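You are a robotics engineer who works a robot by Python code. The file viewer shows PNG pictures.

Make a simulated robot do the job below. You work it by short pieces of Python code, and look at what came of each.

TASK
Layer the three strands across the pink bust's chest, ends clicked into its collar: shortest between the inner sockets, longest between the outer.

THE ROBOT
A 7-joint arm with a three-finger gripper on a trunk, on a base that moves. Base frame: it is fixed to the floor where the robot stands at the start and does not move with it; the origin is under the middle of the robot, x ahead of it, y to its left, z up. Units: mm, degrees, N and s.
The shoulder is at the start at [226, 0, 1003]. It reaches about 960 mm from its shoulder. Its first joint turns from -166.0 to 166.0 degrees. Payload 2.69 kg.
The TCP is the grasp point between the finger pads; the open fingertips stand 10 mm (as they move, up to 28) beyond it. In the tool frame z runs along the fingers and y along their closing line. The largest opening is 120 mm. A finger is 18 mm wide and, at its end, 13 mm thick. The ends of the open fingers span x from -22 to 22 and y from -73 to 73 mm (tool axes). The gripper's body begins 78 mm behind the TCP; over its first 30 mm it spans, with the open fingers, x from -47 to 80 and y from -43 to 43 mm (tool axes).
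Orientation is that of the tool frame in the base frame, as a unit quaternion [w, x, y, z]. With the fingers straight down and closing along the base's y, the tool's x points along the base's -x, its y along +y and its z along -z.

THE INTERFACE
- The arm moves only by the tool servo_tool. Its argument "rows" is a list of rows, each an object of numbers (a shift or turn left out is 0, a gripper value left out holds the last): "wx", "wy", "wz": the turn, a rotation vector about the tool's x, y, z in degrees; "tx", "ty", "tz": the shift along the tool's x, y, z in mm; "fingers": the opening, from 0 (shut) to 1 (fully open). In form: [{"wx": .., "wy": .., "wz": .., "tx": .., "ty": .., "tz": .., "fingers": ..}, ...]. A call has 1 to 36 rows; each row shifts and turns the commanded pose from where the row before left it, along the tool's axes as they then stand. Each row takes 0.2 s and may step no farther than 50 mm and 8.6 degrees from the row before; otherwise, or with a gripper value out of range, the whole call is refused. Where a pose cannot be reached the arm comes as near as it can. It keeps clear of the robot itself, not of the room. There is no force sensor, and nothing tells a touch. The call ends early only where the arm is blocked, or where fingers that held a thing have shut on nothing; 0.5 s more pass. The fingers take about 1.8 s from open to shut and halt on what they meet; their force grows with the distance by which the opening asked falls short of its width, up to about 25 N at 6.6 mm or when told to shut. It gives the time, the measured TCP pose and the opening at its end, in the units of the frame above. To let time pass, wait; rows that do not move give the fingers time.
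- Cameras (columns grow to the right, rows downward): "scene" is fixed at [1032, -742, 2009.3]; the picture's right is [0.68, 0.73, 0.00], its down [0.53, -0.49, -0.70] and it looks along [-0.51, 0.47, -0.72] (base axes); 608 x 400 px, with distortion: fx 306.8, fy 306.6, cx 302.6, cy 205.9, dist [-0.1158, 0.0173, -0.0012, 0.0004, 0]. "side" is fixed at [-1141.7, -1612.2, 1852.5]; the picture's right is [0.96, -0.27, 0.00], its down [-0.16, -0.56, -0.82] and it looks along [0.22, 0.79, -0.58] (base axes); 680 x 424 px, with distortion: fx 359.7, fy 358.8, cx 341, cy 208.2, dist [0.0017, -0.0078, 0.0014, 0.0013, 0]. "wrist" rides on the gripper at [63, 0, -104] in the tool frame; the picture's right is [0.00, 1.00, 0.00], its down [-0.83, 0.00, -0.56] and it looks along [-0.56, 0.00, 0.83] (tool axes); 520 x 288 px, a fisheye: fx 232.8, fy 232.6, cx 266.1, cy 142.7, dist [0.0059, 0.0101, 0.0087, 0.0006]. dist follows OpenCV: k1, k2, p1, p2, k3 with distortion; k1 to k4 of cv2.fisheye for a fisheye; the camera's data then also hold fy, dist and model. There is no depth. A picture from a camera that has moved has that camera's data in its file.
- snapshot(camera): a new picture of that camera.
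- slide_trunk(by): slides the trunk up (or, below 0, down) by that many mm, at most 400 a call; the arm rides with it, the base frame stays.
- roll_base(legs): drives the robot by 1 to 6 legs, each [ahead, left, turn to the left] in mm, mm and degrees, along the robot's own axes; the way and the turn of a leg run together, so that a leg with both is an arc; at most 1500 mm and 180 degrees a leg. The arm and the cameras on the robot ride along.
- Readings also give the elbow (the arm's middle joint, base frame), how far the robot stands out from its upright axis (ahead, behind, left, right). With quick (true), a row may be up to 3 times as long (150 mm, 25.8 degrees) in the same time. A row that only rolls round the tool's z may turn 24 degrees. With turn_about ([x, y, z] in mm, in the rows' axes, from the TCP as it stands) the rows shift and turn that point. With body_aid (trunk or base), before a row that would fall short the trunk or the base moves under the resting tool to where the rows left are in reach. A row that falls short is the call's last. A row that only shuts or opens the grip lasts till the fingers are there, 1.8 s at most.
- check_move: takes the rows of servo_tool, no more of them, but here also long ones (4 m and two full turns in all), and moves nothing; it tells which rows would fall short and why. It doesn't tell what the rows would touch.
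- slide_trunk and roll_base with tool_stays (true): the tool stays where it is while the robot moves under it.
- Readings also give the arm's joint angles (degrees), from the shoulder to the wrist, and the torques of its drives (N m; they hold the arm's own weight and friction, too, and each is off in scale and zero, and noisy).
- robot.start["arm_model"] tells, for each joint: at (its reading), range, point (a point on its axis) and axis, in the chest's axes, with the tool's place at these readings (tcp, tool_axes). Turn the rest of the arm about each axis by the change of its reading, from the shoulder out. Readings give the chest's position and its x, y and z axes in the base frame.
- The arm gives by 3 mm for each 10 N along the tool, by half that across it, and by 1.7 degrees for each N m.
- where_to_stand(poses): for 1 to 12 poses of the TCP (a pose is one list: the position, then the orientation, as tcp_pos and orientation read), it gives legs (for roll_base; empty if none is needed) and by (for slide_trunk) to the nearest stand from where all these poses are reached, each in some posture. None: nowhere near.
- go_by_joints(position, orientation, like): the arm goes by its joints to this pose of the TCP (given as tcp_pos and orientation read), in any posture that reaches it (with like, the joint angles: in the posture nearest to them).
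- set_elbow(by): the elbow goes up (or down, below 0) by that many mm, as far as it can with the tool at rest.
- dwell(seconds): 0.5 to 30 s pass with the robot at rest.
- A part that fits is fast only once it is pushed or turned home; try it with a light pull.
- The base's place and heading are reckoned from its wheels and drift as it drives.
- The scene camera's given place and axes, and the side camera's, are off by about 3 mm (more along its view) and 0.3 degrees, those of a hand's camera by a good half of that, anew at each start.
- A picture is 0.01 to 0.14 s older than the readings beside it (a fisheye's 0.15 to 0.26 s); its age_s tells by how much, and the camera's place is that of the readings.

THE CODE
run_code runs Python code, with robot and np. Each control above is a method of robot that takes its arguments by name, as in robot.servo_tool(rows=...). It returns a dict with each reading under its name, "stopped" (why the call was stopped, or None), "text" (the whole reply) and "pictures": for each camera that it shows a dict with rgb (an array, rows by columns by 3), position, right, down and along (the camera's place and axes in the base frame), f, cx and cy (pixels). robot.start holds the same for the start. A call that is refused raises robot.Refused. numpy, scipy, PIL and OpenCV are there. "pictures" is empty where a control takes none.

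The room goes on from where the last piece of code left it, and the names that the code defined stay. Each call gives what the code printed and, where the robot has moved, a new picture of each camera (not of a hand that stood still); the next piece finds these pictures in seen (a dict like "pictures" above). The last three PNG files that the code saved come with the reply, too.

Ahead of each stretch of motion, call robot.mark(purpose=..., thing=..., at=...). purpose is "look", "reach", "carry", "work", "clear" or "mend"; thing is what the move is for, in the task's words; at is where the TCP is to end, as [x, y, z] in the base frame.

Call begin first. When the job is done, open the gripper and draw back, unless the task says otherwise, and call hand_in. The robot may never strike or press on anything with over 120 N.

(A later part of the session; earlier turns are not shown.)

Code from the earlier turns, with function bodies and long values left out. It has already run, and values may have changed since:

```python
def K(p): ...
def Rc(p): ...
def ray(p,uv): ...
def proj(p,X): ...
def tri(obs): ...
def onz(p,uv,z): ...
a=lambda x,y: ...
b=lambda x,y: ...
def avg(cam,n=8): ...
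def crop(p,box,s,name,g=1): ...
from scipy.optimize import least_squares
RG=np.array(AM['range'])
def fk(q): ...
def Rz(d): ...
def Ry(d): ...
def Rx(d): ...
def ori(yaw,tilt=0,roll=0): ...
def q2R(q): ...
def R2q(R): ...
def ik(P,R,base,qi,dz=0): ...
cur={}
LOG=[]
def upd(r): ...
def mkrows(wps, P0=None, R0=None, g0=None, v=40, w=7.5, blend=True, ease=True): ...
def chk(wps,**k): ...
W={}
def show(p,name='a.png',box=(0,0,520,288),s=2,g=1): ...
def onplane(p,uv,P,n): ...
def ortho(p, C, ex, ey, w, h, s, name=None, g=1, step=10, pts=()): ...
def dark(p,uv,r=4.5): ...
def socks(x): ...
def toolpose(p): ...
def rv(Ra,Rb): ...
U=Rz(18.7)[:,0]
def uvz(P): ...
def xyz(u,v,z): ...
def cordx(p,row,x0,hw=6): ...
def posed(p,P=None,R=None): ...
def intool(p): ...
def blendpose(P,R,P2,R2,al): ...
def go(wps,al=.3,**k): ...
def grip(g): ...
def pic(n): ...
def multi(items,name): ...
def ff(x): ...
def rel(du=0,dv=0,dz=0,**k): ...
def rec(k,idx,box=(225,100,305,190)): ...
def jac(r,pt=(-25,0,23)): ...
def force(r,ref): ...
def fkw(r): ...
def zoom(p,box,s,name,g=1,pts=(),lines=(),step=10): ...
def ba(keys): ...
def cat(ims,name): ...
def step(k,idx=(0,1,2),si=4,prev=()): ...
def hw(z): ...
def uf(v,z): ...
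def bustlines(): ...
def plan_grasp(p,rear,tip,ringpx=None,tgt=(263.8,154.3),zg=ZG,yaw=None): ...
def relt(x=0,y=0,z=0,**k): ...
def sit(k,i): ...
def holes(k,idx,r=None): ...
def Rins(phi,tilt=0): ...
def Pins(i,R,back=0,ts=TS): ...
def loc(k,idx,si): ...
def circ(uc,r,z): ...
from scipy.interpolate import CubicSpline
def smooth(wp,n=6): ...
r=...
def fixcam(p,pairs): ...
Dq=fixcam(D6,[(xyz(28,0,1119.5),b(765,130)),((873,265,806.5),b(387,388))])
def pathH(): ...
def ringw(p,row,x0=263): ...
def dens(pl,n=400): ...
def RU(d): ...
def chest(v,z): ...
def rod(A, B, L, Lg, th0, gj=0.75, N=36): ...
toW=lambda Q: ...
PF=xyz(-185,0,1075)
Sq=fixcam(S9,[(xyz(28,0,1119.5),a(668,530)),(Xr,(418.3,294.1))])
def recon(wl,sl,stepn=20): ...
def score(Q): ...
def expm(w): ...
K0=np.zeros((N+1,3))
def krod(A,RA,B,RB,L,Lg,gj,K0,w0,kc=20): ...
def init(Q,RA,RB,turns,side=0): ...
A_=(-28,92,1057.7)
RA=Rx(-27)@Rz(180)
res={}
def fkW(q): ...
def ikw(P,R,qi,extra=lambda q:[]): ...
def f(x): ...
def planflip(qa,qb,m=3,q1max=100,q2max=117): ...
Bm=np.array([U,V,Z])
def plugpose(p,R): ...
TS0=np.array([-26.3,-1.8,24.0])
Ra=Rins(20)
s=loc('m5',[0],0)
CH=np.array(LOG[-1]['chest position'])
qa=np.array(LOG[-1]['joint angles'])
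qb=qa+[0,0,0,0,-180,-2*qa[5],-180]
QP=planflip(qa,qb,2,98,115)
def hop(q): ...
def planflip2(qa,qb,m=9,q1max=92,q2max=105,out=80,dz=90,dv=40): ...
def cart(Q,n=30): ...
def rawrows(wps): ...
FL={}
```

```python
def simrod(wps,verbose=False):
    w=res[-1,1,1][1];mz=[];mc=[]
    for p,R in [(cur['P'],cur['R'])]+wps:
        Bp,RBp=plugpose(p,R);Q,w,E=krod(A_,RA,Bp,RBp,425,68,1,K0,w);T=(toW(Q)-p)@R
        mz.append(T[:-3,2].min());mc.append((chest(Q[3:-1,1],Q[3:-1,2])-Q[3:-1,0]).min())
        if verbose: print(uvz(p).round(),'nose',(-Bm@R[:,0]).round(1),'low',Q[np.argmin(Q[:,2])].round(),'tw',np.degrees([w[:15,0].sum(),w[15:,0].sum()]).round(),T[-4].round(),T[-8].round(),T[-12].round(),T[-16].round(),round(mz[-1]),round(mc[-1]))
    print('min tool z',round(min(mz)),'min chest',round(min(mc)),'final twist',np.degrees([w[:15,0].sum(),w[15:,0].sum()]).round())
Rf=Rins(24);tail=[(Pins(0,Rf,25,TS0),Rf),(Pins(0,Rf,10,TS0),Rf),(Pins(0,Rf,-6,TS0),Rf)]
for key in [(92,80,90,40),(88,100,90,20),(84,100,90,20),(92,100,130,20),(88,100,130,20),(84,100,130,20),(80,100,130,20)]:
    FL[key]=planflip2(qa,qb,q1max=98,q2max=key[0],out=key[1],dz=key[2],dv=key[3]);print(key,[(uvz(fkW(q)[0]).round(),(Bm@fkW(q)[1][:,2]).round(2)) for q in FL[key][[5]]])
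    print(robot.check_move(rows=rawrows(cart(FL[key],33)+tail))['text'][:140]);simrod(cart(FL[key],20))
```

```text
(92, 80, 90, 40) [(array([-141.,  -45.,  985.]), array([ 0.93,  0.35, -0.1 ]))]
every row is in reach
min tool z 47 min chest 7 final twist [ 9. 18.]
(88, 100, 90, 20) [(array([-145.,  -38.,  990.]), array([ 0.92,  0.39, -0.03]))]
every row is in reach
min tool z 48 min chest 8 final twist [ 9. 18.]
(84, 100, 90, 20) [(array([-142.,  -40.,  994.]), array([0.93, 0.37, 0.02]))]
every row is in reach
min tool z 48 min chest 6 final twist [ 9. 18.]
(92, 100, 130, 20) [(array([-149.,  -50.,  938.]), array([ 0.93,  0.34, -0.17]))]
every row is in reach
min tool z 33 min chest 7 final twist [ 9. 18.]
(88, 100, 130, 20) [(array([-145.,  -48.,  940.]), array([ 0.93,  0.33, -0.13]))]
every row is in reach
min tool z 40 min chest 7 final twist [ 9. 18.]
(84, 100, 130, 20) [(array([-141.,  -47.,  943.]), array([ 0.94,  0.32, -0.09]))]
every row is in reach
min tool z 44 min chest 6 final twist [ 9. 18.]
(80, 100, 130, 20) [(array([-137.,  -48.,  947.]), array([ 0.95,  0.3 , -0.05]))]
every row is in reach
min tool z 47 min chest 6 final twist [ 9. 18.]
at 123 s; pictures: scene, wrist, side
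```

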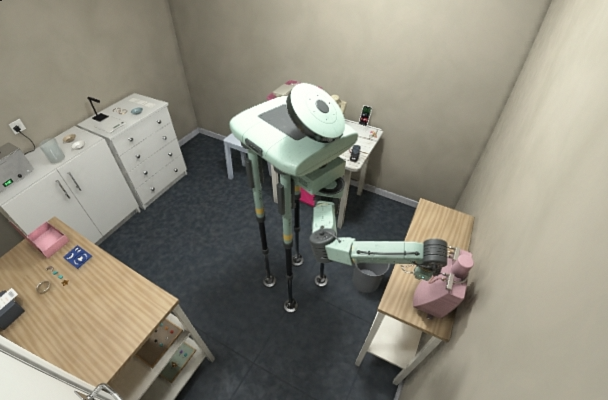

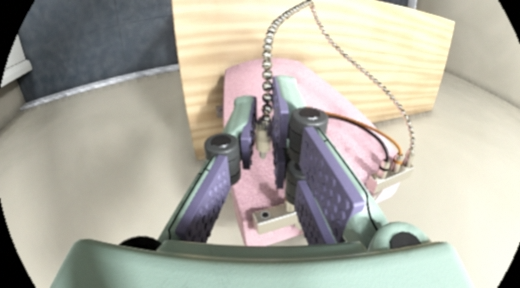

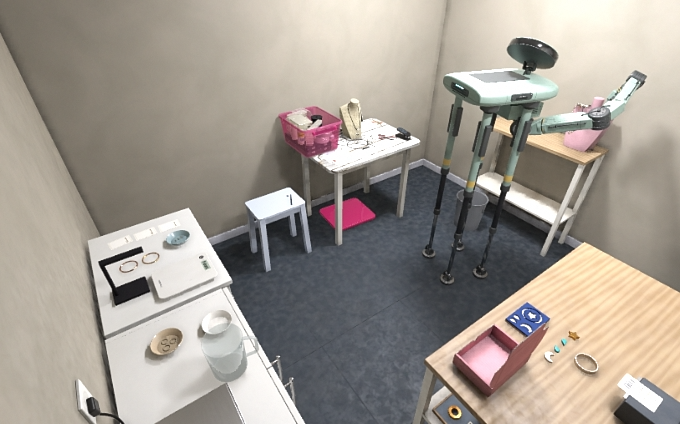

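```python
wps=cart(FL[(88,100,90,20)],40)
wps=[(P-14*U*np.sin(np.pi*(i+1)/40)**2,R) for i,(P,R) in enumerate(wps)]
simrod(wps[1::2],True)
wpf=wps+[(Pins(0,Rf,45,TS0),Rf),(Pins(0,Rf,22,TS0),Rf)]
rows,path=mkrows(wpf,v=25,w=8.4);print(len(rows));print(robot.check_move(rows=rows[:36])['text'])
print(robot.check_move(rows=rawrows(path[1::2]+tail[1:]))['text'])
```

```text
[-105.  -98. 1081.] nose [ 1. -0.  0.] low [-129.   31.  913.] tw [  14. -268.] [31. -7. 50.] [ 36.   4. 104.] [ 40.  39. 148.] [ 36.  59. 196.] 50 58
[-121.  -97. 1067.] nose [1.  0.2 0.2] low [-121.   34.  906.] tw [   8. -263.] [31. -7. 50.] [ 34.   3. 104.] [ 31.  40. 146.] [ 19.  66. 191.] 50 55
[-137.  -94. 1050.] nose [0.9 0.3 0.3] low [-126.   31.  897.] tw [   3. -256.] [31. -7. 49.] [ 32.   2. 103.] [ 21.  39. 144.] [  2.  68. 186.] 49 51
[-154.  -91. 1036.] nose [0.8 0.5 0.5] low [-120.   33.  892.] tw [   0. -247.] [31. -6. 49.] [ 31.   3. 103.] [ 12.  39. 142.] [-13.  68. 181.] 49 49
[-171.  -89. 1025.] nose [0.6 0.6 0.6] low [-117.   32.  890.] tw [  -2. -237.] [31. -4. 49.] [ 27.   6. 103.] [  2.  41. 138.] [-29.  69. 174.] 49 48
[-185.  -89. 1014.] nose [0.4 0.7 0.5] low [-115.   28.  890.] tw [  -5. -226.] [30. -2. 50.] [ 20.   9. 103.] [-14.  42. 133.] [-51.  68. 163.] 50 47
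[-191.  -95. 1000.] nose [0.3 0.9 0.4] low [-119.    7.  892.] tw [  -9. -213.] [28. -1. 52.] [ 11.  10. 102.] [-32.  39. 124.] [-76.  63. 146.] 52 45
[-184. -111.  986.] nose [0.2 0.9 0.3] low [-110.   -7.  895.] tw [ -14. -199.] [26.  0. 53.] [-1. 11. 99.] [-50.  34. 112.] [-99.  55. 124.] 53 41
[-167. -117.  977.] nose [0.  1.  0.1] low [-89.   1. 894.] tw [ -15. -189.] [24.  1. 54.] [-8. 10. 96.] [-61.  29. 102.] [-113.   44.  110.] 54 30
[-151.  -86.  978.] nose [-0.2  0.9 -0.3] low [-70.  25. 883.] tw [  -9. -184.] [24.  3. 53.] [-9. 14. 93.] [-62.  33.  99.] [-112.   42.  116.] 53 14
[-159.  -38.  990.] nose [-0.3  0.7 -0.6] low [-68.  56. 878.] tw [  10. -147.] [21.  5. 53.] [-17.  18.  90.] [-70.  35.  94.] [-109.   51.  123.] 53 12
[-182.  -22.  999.] nose [-0.2  0.3 -0.9] low [-106.   85.  885.] tw [ 26. -52.] [17. -9. 55.] [-25. -16.  88.] [-81. -13.  94.] [-121.    3.  123.] 55 50
[-200.  -37.  992.] nose [ 0.  -0.2 -1. ] low [-124.  100.  886.] tw [27. -3.] [ 22. -17.  50.] [ -5. -41.  92.] [-51. -55. 122.] [-77. -47. 167.] 50 65
[-204.  -60.  991.] nose [ 0.3 -0.6 -0.8] low [-139.   85.  882.] tw [24.  4.] [ 26. -15.  49.] [ 17. -40.  98.] [-10. -56. 145.] [-20. -43. 196.] 49 65
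[-197.  -79. 1002.] nose [ 0.5 -0.7 -0.5] low [-142.   71.  883.] tw [21.  9.] [ 29. -13.  49.] [ 32. -33. 101.] [ 19. -46. 154.] [ 15. -28. 204.] 49 65
[-184.  -89. 1013.] nose [ 0.7 -0.7 -0.3] low [-142.   59.  884.] tw [19. 13.] [ 31. -11.  48.] [ 40. -26. 101.] [ 34. -34. 157.] [ 31. -12. 206.] 48 64
[-169.  -93. 1023.] nose [ 0.8 -0.6 -0.2] low [-140.   50.  885.] tw [16. 16.] [32. -8. 48.] [ 44. -19. 102.] [ 41. -22. 158.] [ 36.   4. 205.] 48 64
[-153.  -96. 1034.] nose [ 0.9 -0.4 -0.1] low [-138.   40.  887.] tw [14. 18.] [32. -6. 49.] [ 46. -11. 103.] [ 43.  -9. 159.] [ 36.  21. 203.] 49 64
[-137.  -97. 1050.] nose [ 1.  -0.3 -0. ] low [-137.   27.  893.] tw [12. 18.] [32. -3. 49.] [ 45.  -4. 104.] [ 43.   1. 160.] [ 33.  33. 202.] 49 64
[-120.  -98. 1068.] nose [ 1.  -0.1  0. ] low [-130.   25.  900.] tw [11. 18.] [31. -2. 50.] [ 44.   1. 105.] [ 41.   9. 161.] [ 29.  40. 203.] 50 64
[-105.  -99. 1082.] nose [ 1. -0.  0.] low [-128.   12.  906.] tw [ 9. 18.] [31. -0. 51.] [ 41.   5. 106.] [ 37.  13. 161.] [ 23.  45. 203.] 51 64
min tool z 48 min chest 12 final twist [ 9. 18.]
49
every row is in reach
every row is in reach
at 123 s; pictures: scene, wrist, side
```

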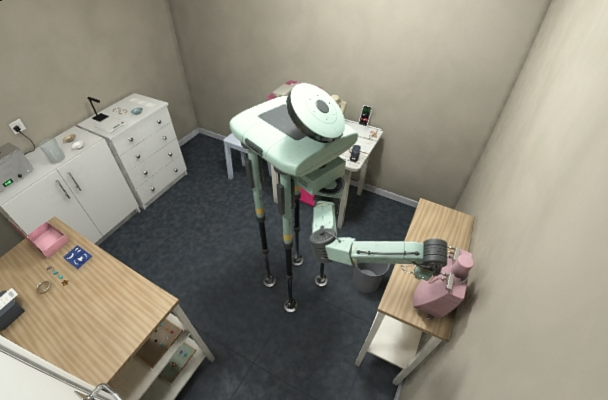

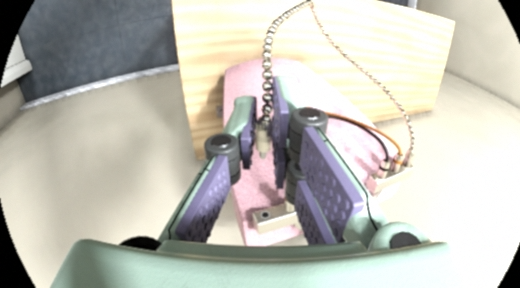

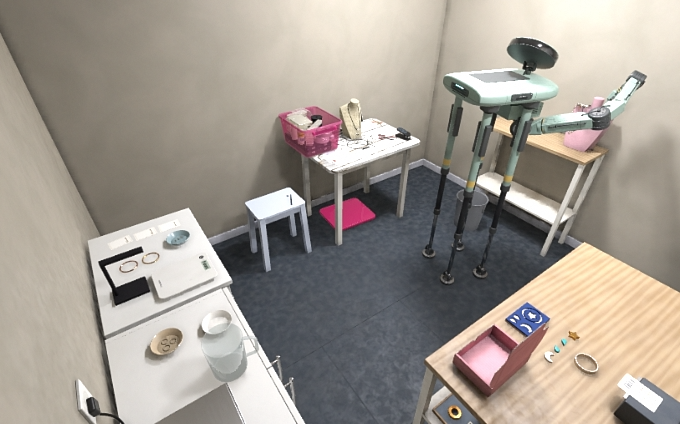

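```python
robot.mark(purpose='mend',thing='right end of the bead strand: turn it once round to untwist the strand',at=Pins(0,Rf,22,TS0).tolist())
r=upd(robot.servo_tool(rows=rows[:36]));print(cur['P']-path[35][0],rv(path[35][1],cur['R']));pic('m7')
t=robot.check_move(rows=rows[36:])['text'];print(t)
if not r['stopped'] and np.linalg.norm(cur['P']-path[35][0])<6 and t.startswith('every') and r['finger_gap']>9:
    r=upd(robot.servo_tool(rows=rows[36:]))
    cur['Pm'],cur['Rm']=blendpose(cur['P'],cur['R'],*toolpose(robot.snapshot(camera='wrist')['pictures']['wrist']),.35);print(cur['Pm']-path[-1][0],rv(path[-1][1],cur['Rm']))
    cur['P'],cur['R']=blendpose(*path[-1],cur['Pm'],cur['Rm'],.3);REF=LOG[-1]
    p=pic('m8');multi([(W[j],(225,100,305,190),6) for j in ('q4','m5','m8')],'a.png')
zoom(W['m7'],(0,0,520,288),2,'b.png')
S9=avg('scene',4);D9=avg('side',4);cat([zoom(S9,(400,235,480,315),9,None),zoom(D9,(550,90,620,160),10,None,1.5)],'c.png')
```

```text
t 131.2 P [805.8 -61.2 999. ] gap 10.3 q [94.2, 109.2, -90.3, 113.9, -11.8, 57.9, -128.8] stop None
[ 0.39 -0.43  0.21] [0.08 0.13 0.09]
every row is in reach
t 134.3 P [ 952.9  -37.2 1079.5] gap 10.3 q [44.6, 110.0, -77.3, 60.7, -52.7, 108.0, -170.1] stop None
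[ 0.78  0.06 -0.35] [ 0.11  0.22 -0.33]
at 134 s; pictures: scene, wrist, side, a.png, b.png, c.png
```

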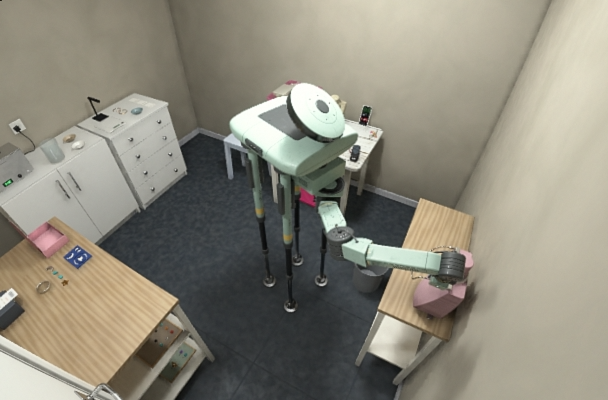

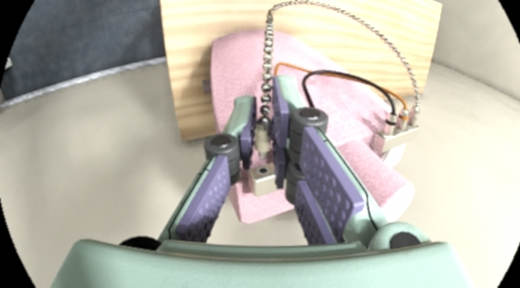

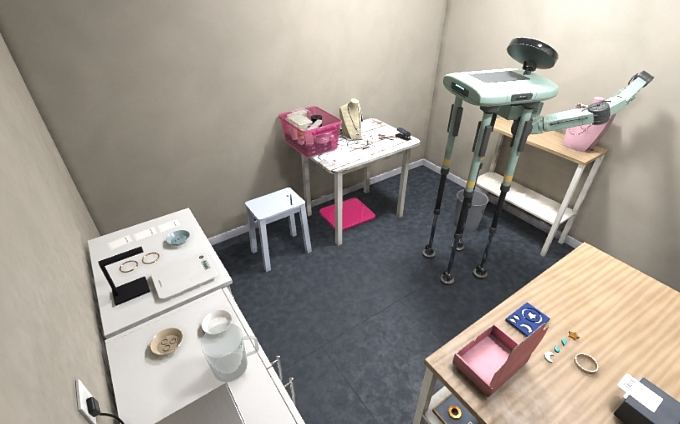

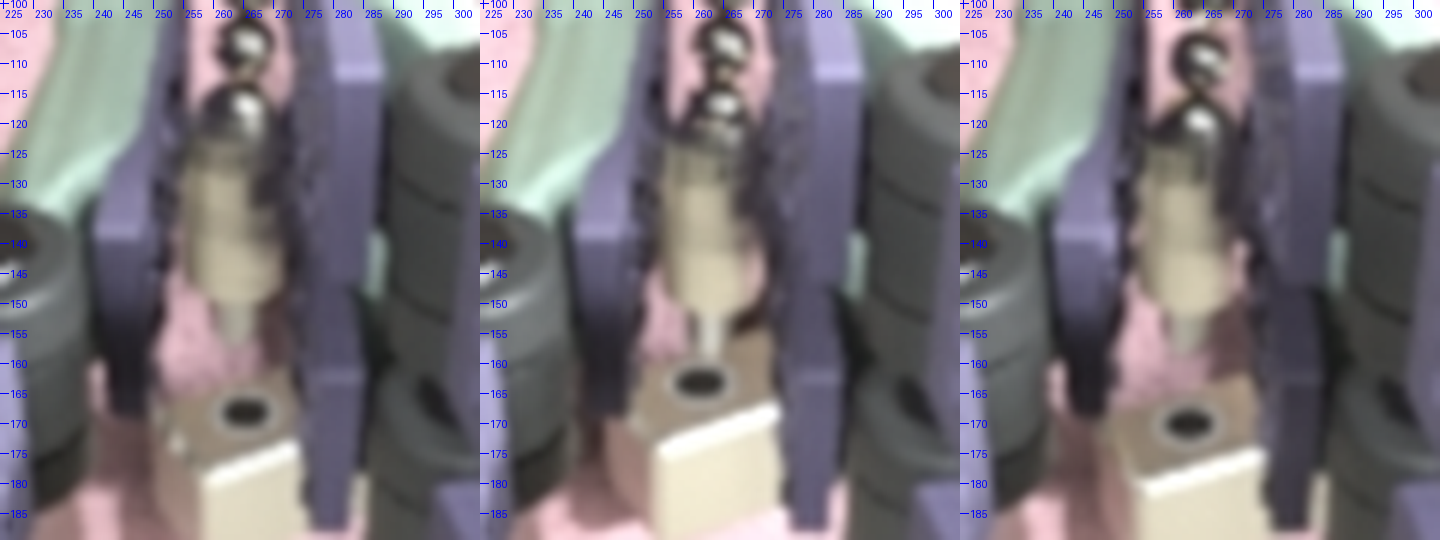

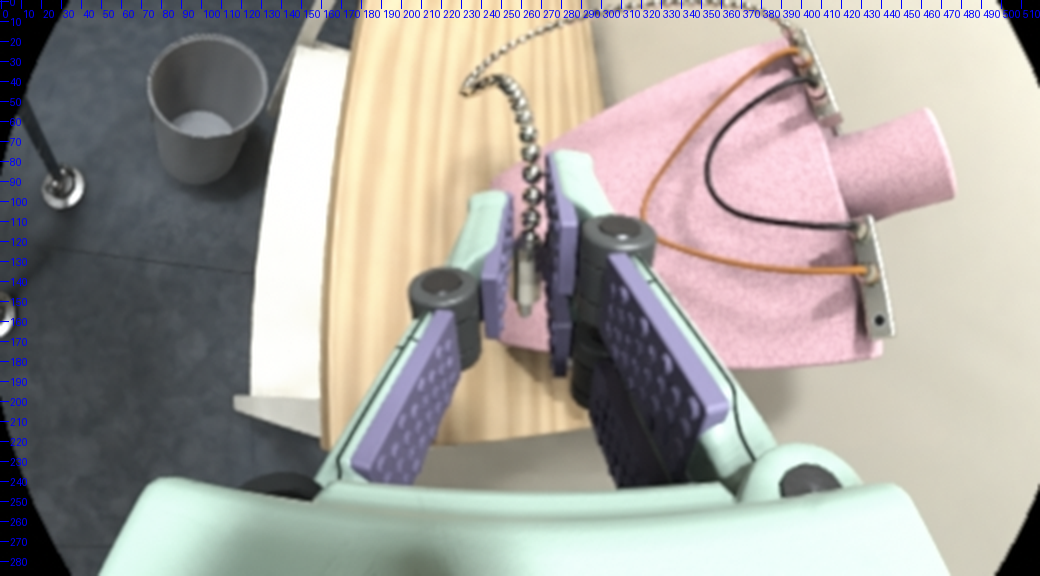

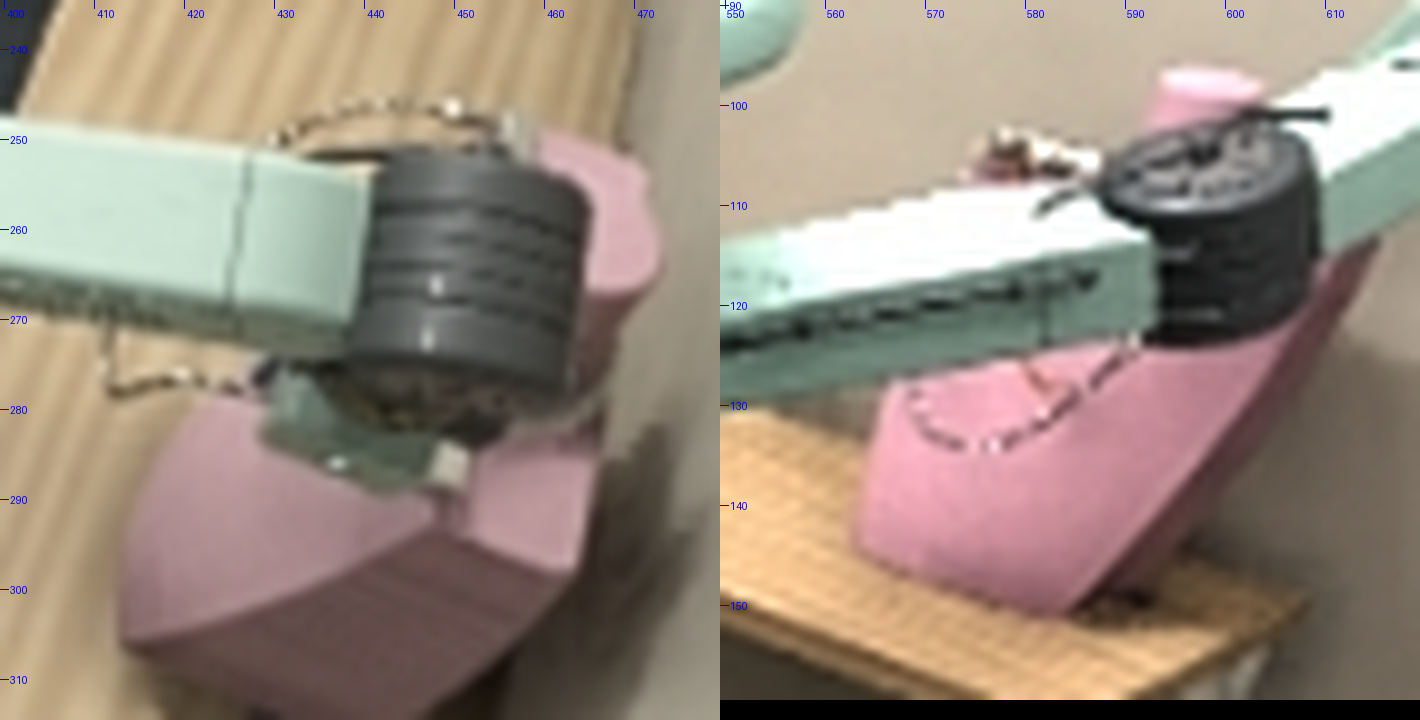

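```python
print(uvz(tri([(Sq,(412,277)),(Dq,(576,134))])[0]))
s=loc('m8',[0],0)
corr=np.array([0,s[1]+2.4,s[2]-24.3]);print(corr)
assert np.linalg.norm(corr)<3
P=cur['P']+cur['R']@corr;fw=-s[0]-26.8
wp=[(P+5*U,cur['R']),(P+(fw+5.3)*U,cur['R'])]
t=robot.check_move(rows=mkrows(wp,v=4.5)[0])['text'];print(t);assert t.startswith('every')
robot.mark(purpose='work',thing='press the bead end into the right outer socket and try it',at=Pins(0,Rf,0,TS0).tolist())
go(wp,al=0,v=4.5)
force(LOG[-1],REF);pic('m9');multi([(W[j],(225,100,305,190),6) for j in ('m3','m4','m9')],'a.png')
```

```text
[-110.82   -7.54  915.24]
{0: (array([262.73, 170.14]), array([-1.01, -0.69]))}
collar [ 965.78   72.92 1057.53   18.72   44.04   24.05] sd [0.27 0.18 0.3  0.07 0.12 0.06] cost 33.91821134854818
socket in tool [-47.36  -2.41  23.98] axis in tool [-1.   -0.01 -0.  ]
[ 0.   -0.01 -0.32]
every row is in reach
t 136.2 P [ 972.3  -30.8 1080.8] gap 10.3 q [39.4, 109.9, -78.8, 53.0, -54.2, 109.8, -172.5] stop None
  err uvz [-4.61  0.08 -0.11] [-0.24  0.56 -0.  ] 8 rows; tq [-3.26, 23.32, 9.17, -2.1, -0.09, -2.96, -0.03]
force on hand uvz [-10.27   2.23  -0.88] resid [-0.84  1.22 -0.77  0.09 -0.1   0.03 -0.02]
at 136 s; pictures: scene, wrist, side, a.png
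```

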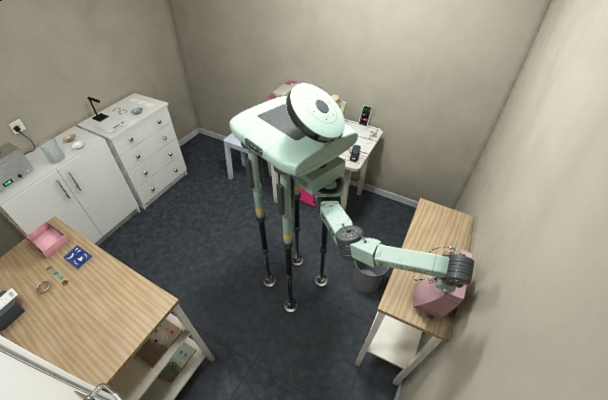

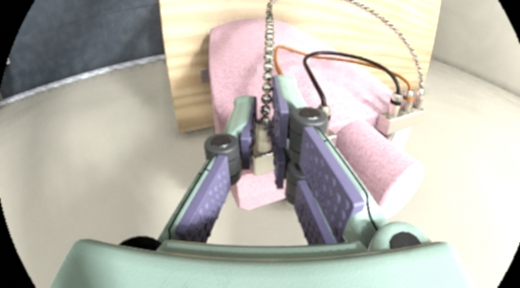

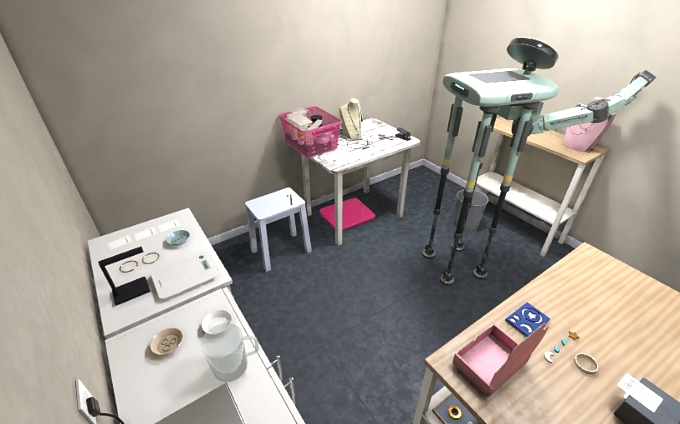

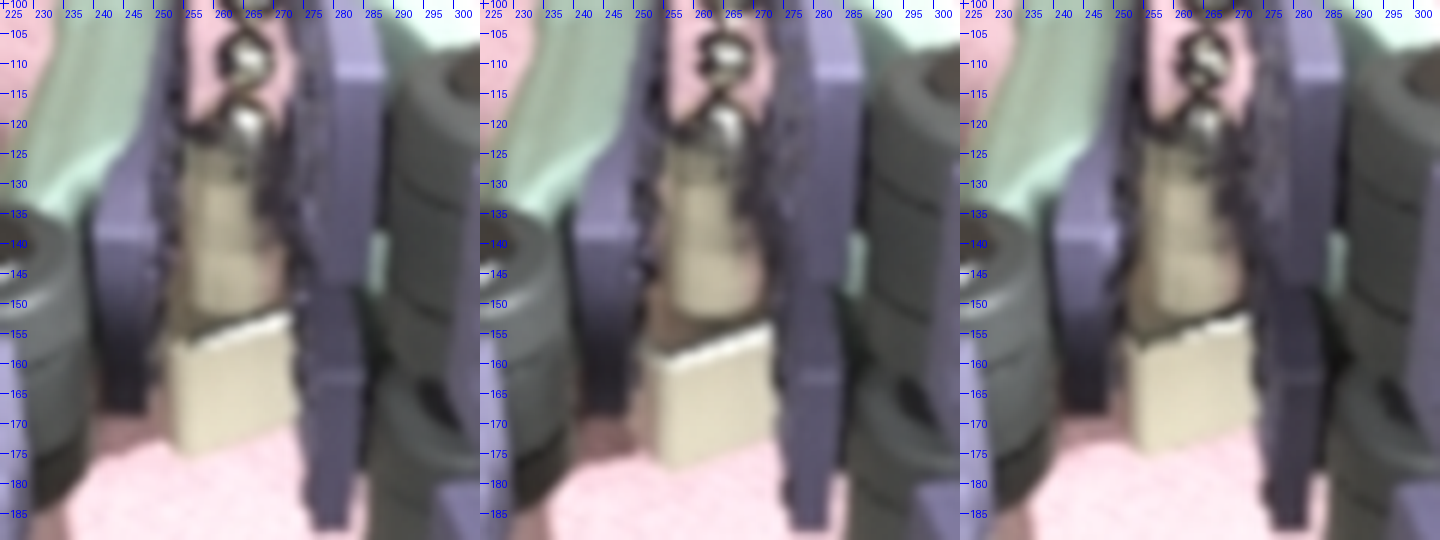

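```python
chk([(cur['P']+1.8*U,cur['R'])])
rel(1.8);force(LOG[-1],REF)
rel(-8.0,v=4);force(LOG[-1],REF);pic('m10');multi([(W[j],(225,100,305,190),6) for j in ('m4','m9','m10')],'a.png')
```

```text
1 every row is in reach
t 137.1 P [ 972.7  -31.  1081. ] gap 10.3 q [38.9, 109.9, -78.9, 52.2, -54.3, 110.3, -172.8] stop None
  err uvz [-6.43 -0.18  0.18] [-0.23  0.79 -0.11] 1 rows; tq [-3.95, 23.48, 9.32, -2.81, -0.24, -3.82, -0.06]
time_s: 137.1
tcp_pos: [972.7, -31.0, 1081.0]
orientation: [-0.04, -0.161, 0.964, 0.206]
finger_gap: 10.3
joint angles: [38.9, 109.9, -78.9, 52.2, -54.3, 110.3, -172.8]
joint torques: [-3.95, 23.48, 9.32, -2.81, -0.24, -3.82, -0.06]
elbow: [673.3, -185.3, 1161.1]
joints allow a turn about the tool's z of: [350.0, 0.0]
trunk travel left (down, up): [-610.0, 3.0]
robot x, y, heading: [170.5, -0.4, 0.0]
stands out: [891.0, 306.0, 306.0, 306.0]
chest position: [293.8, -0.9, 1033.6]
chest axes: [[1.0, -0.001, 0.0011], [0.001, 1.0, 0.0002], [-0.0011, -0.0002, 1.0]]
force on hand uvz [-13.67   2.75  -1.43] resid [-1.13  1.18 -0.88 -0.19 -0.09  0.06 -0.06]
t 137.8 P [ 972.2  -30.8 1080.4] gap 10.3 q [40.6, 109.8, -78.2, 54.8, -54.2, 108.6, -171.8] stop None
  err uvz [ 7.7   0.85 -0.63] [ 0.06 -1.18  0.05] 2 rows; tq [-0.96, 22.3, 8.81, -0.33, 0.92, 0.87, -0.03]
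time_s: 137.8
tcp_pos: [972.2, -30.8, 1080.4]
orientation: [-0.03, -0.159, 0.965, 0.207]
finger_gap: 10.3
joint angles: [40.6, 109.8, -78.2, 54.8, -54.2, 108.6, -171.8]
joint torques: [-0.96, 22.3, 8.81, -0.33, 0.92, 0.87, -0.03]
elbow: [675.2, -194.1, 1161.0]
joints allow a turn about the tool's z of: [350.0, 0.0]
trunk travel left (down, up): [-610.0, 3.0]
robot x, y, heading: [170.9, -0.3, 0.1]
stands out: [885.0, 306.0, 306.0, 306.0]
chest position: [296.0, -0.2, 1033.0]
chest axes: [[1.0, -0.0006, -0.0005], [0.0006, 1.0, -0.0001], [0.0005, 0.0001, 1.0]]
force on hand uvz [ 4.82 -0.05  0.21] resid [-0.32  0.46 -0.42 -0.09 -0.    0.01  0.02]
at 138 s; pictures: scene, wrist, side, a.png
```

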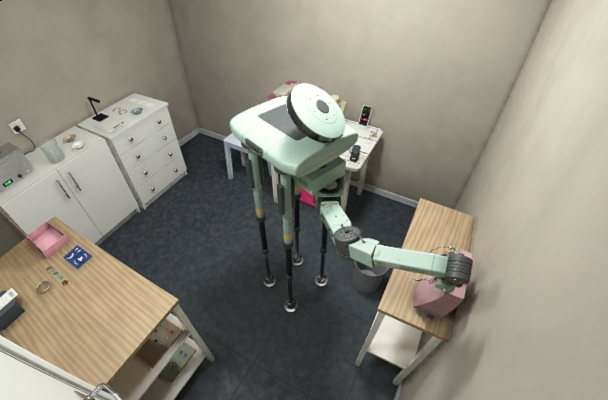

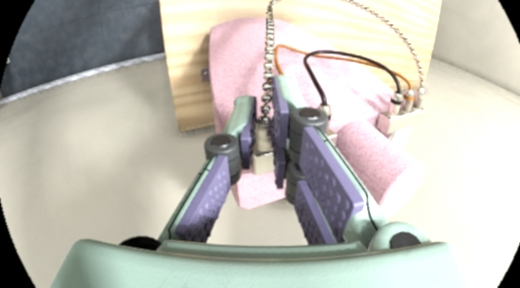

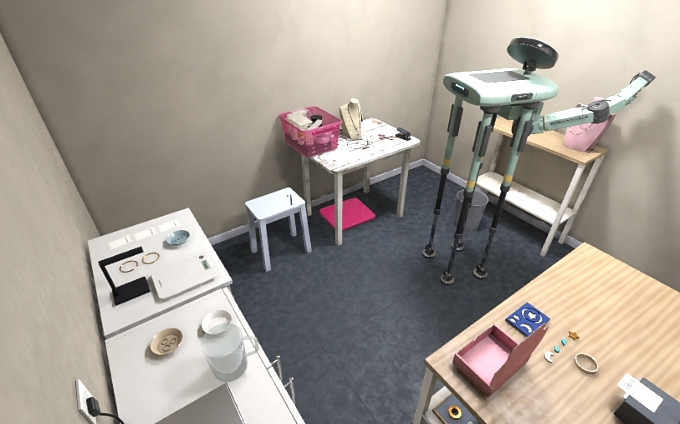

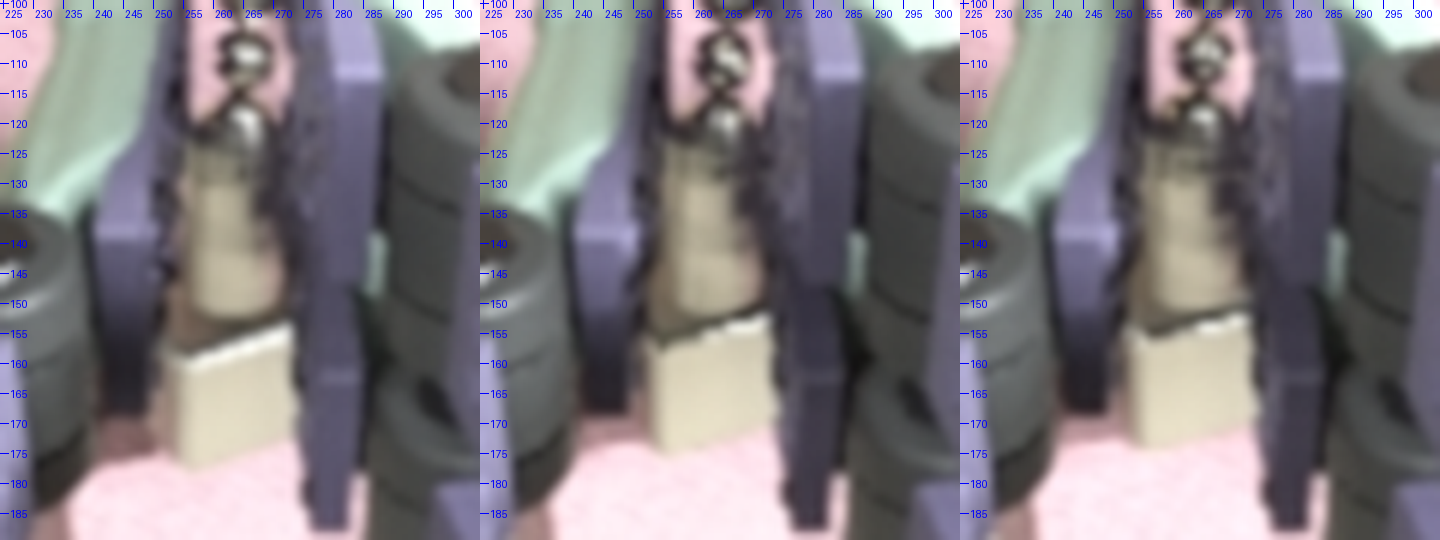

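```python
cur['P']=cur['P']-1.5*U;cur['R']=Rf.copy()
robot.mark(purpose='clear',thing='the three strands on the pink bust',at=PF.tolist())
go([(cur['P']+1.2*U-.5*cur['R'][:,2],cur['R'],15.5)],al=0);force(LOG[-1],REF)
wp=smooth([(cur['P']-20*cur['R'][:,2]-8*U,Rins(21)),(xyz(-85,-85,1112),RU(13)@ori(18.7,10),40),(PF,ori(18.7,32),120)],4)
t=robot.check_move(rows=mkrows(wp,v=32,w=7.5)[0])['text'];print(t);assert t.startswith('every')
go(wp,v=32,w=7.5)
p=pic('f2');F2=posed(p,cur['Pm'],cur['Rm']);zoom(p,(130,0,400,200),5,'a.png',1.3)
S9=avg('scene',4);D9=avg('side',4);cat([zoom(S9,(400,235,480,315),9,None),zoom(D9,(550,90,620,160),10,None,1.5)],'c.png')
```

```text
t 138.6 P [ 972.1  -30.9 1080.4] gap 15.2 q [40.3, 110.0, -78.3, 54.4, -54.3, 109.1, -171.8] stop None
  err uvz [-0.07 -0.64 -0.  ] [ 0.05 -0.01  0.07] 1 rows; tq [-2.12, 22.63, 8.86, -0.85, 0.73, -0.18, -0.08]
force on hand uvz [ 0.64  0.09 -0.03] resid [-0.71  0.74 -0.63 -0.21 -0.03  0.04 -0.03]
every row is in reach
t 140.8 P [ 794.8   14.1 1076.5] gap 119.8 q [76.0, 107.0, -52.4, 129.3, -74.5, 82.4, -135.9] stop None
  err uvz [0.21 0.2  1.55] [-0.01 -0.09 -0.1 ] 9 rows; tq [-1.83, 11.28, 9.09, -4.23, -0.54, -0.76, -0.04]
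at 141 s; pictures: scene, wrist, side, a.png, c.png
```

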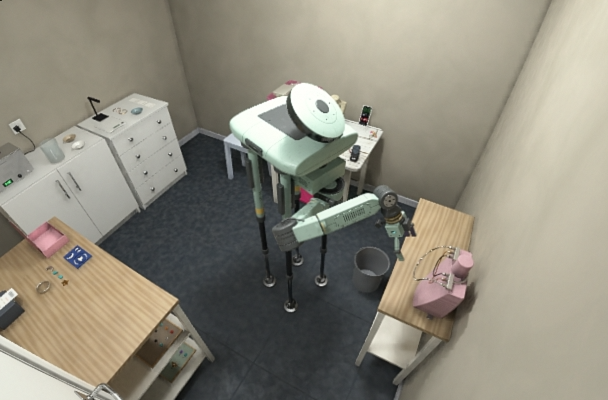

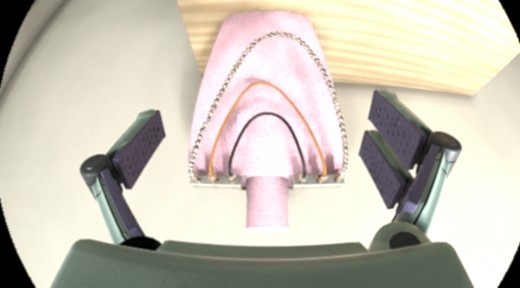

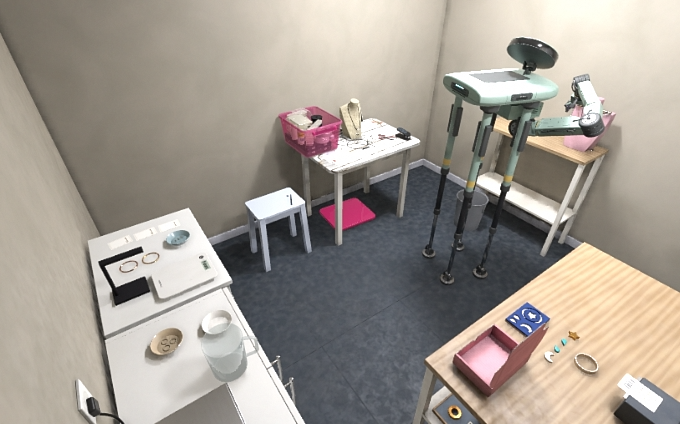

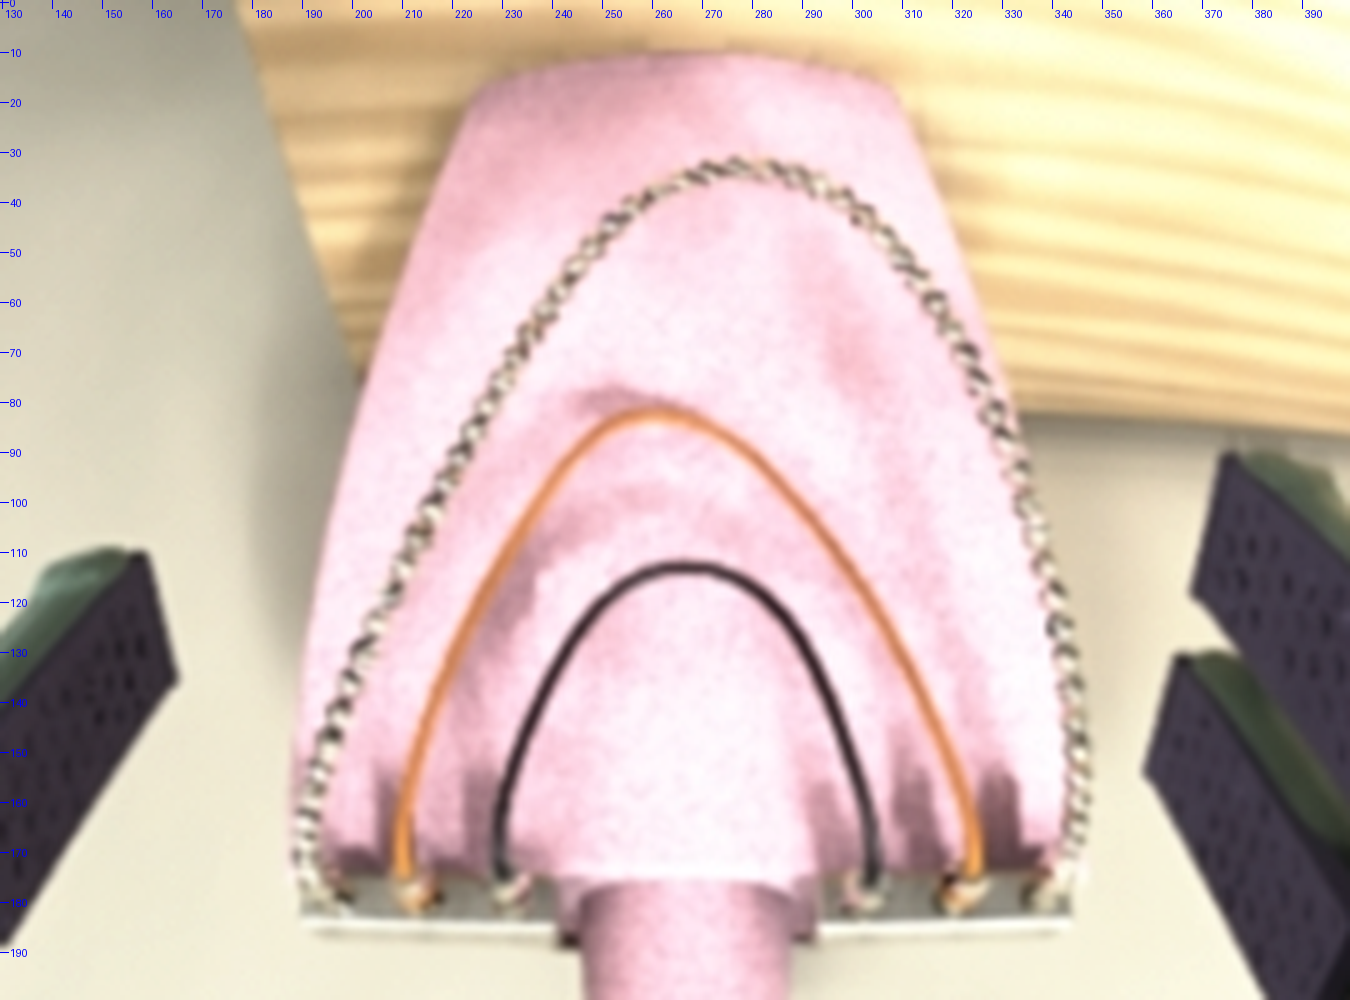

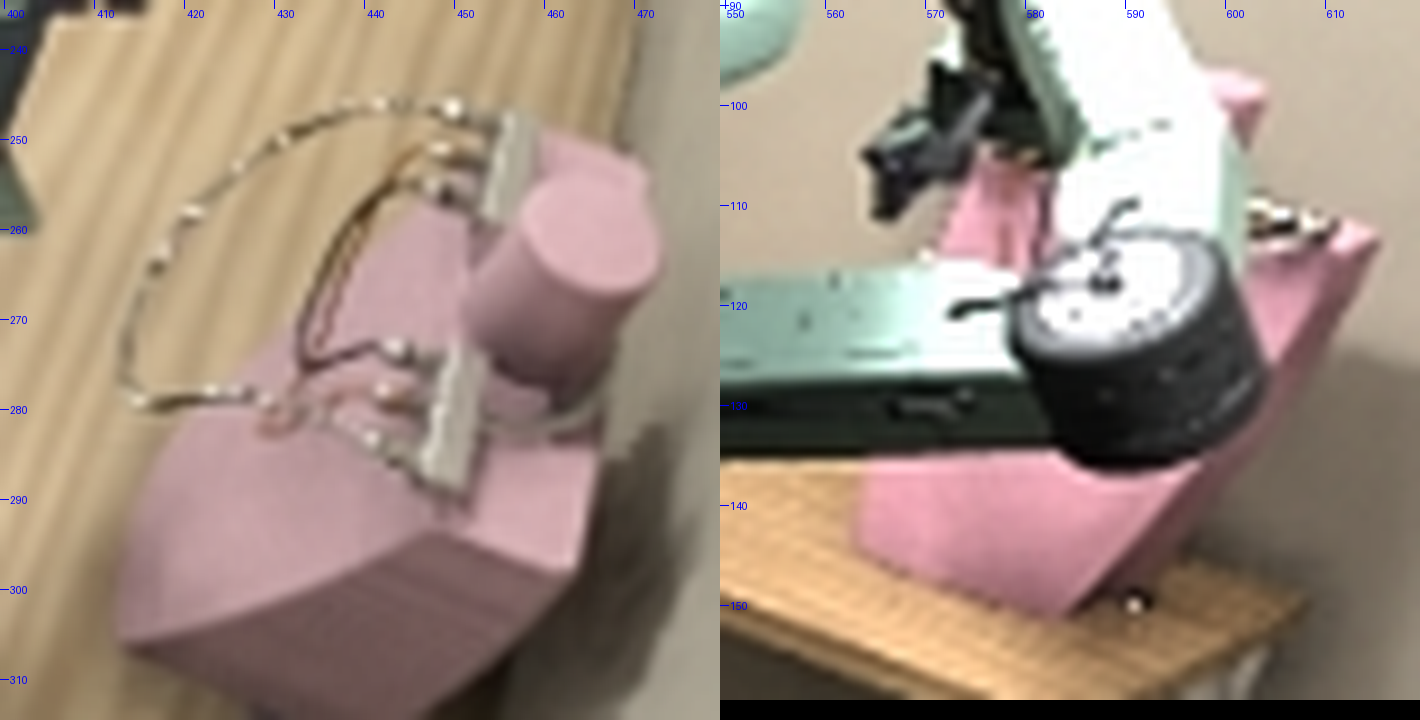

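```python
from PIL import Image
import numpy as np
def _avg(cam,n=6):
    ims=[]
    for i in range(n):
        r=robot.snapshot(camera=cam)
        ims.append(r['pictures'][cam]['rgb'].astype(float))
    return np.mean(ims,0).clip(0,255).astype(np.uint8), r
w,r=_avg('wrist')
print(r['text'][:1200])
Image.fromarray(w).resize((1560,864),Image.LANCZOS).save('final_wrist.png')
s,r=_avg('scene')
Image.fromarray(s).resize((1520,1000),Image.LANCZOS).save('final_scene.png')
d,r=_avg('side')
Image.fromarray(d).resize((1360,848),Image.LANCZOS).save('final_side.png')
```

```text
taken
at 141 s; pictures: final_wrist.png, final_scene.png, final_side.png
```

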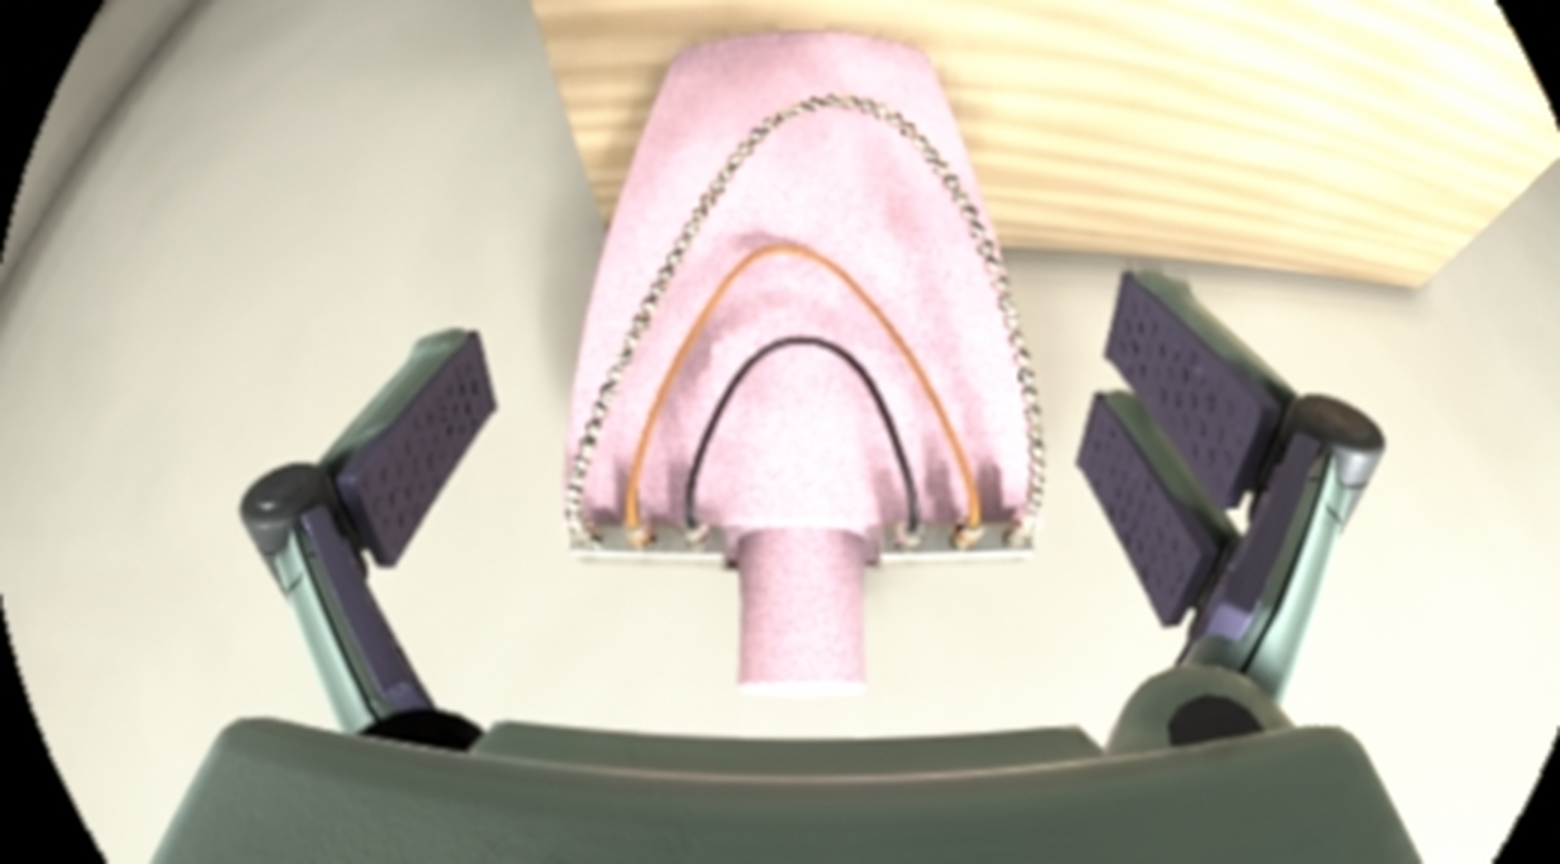

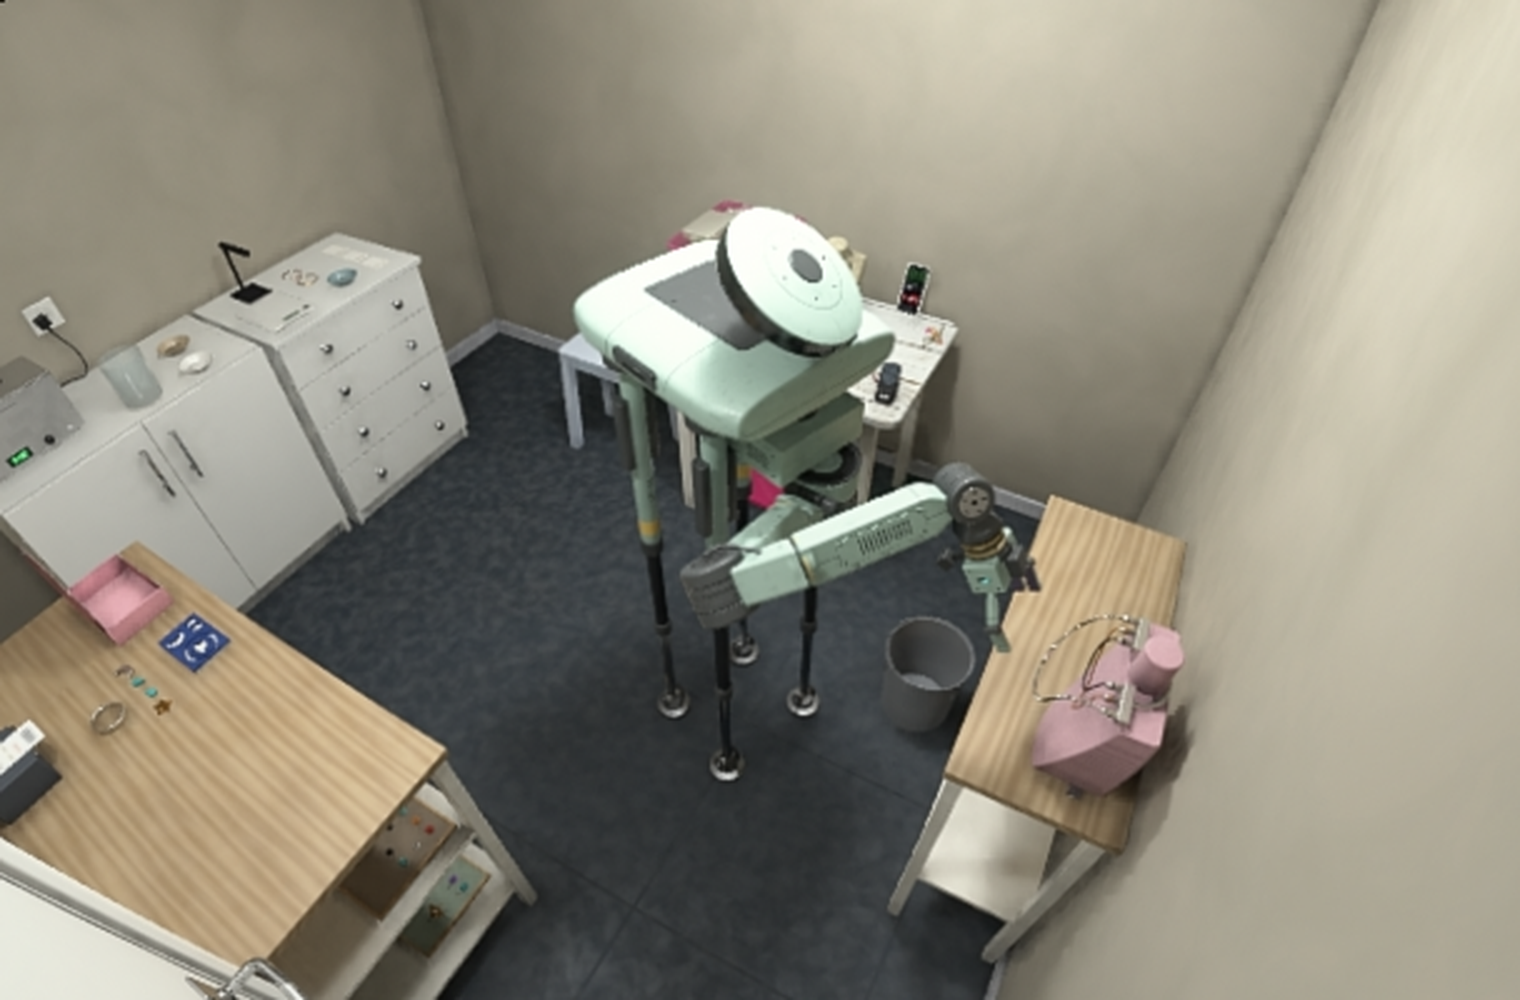

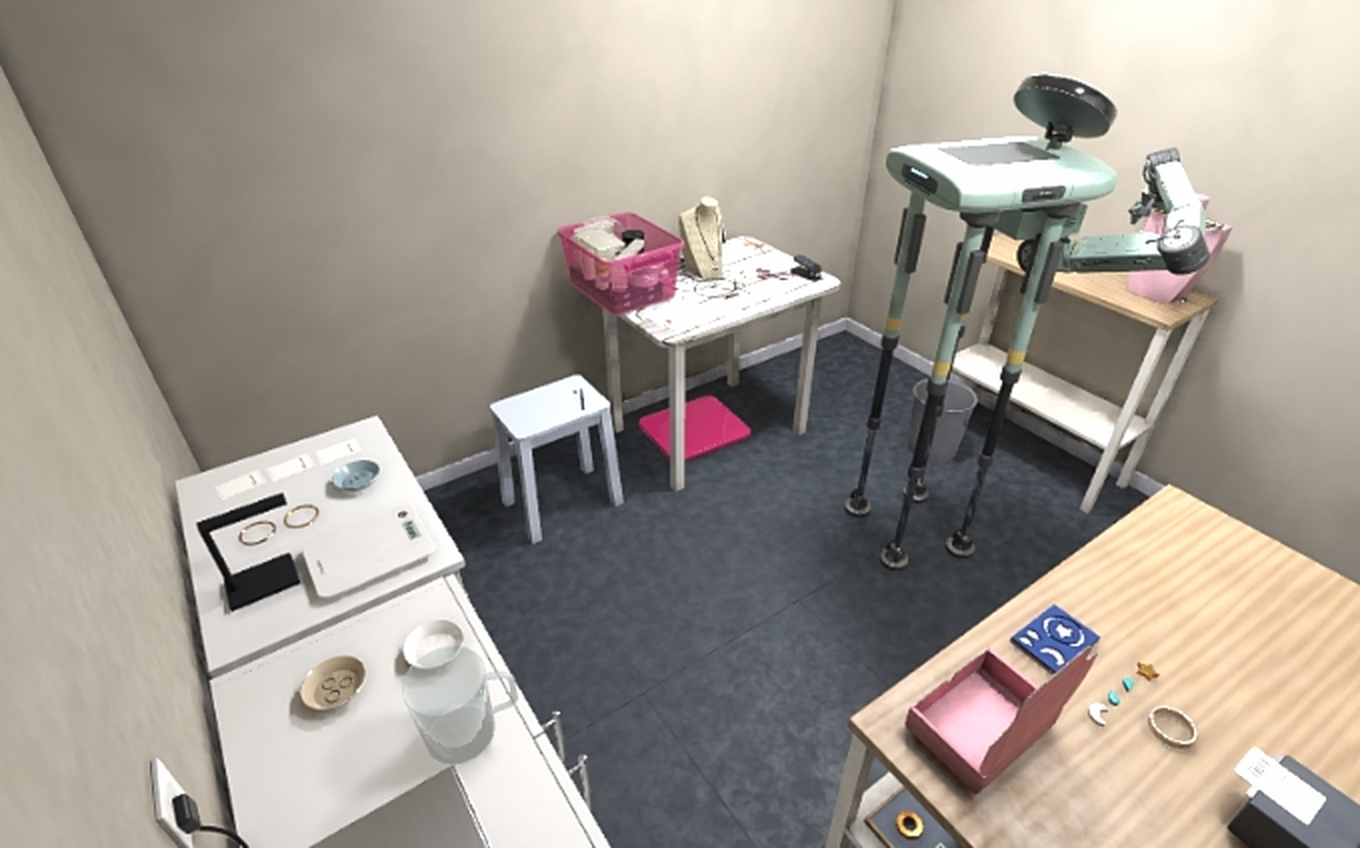

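Request:
hand_in()

```text
Handed in.
```

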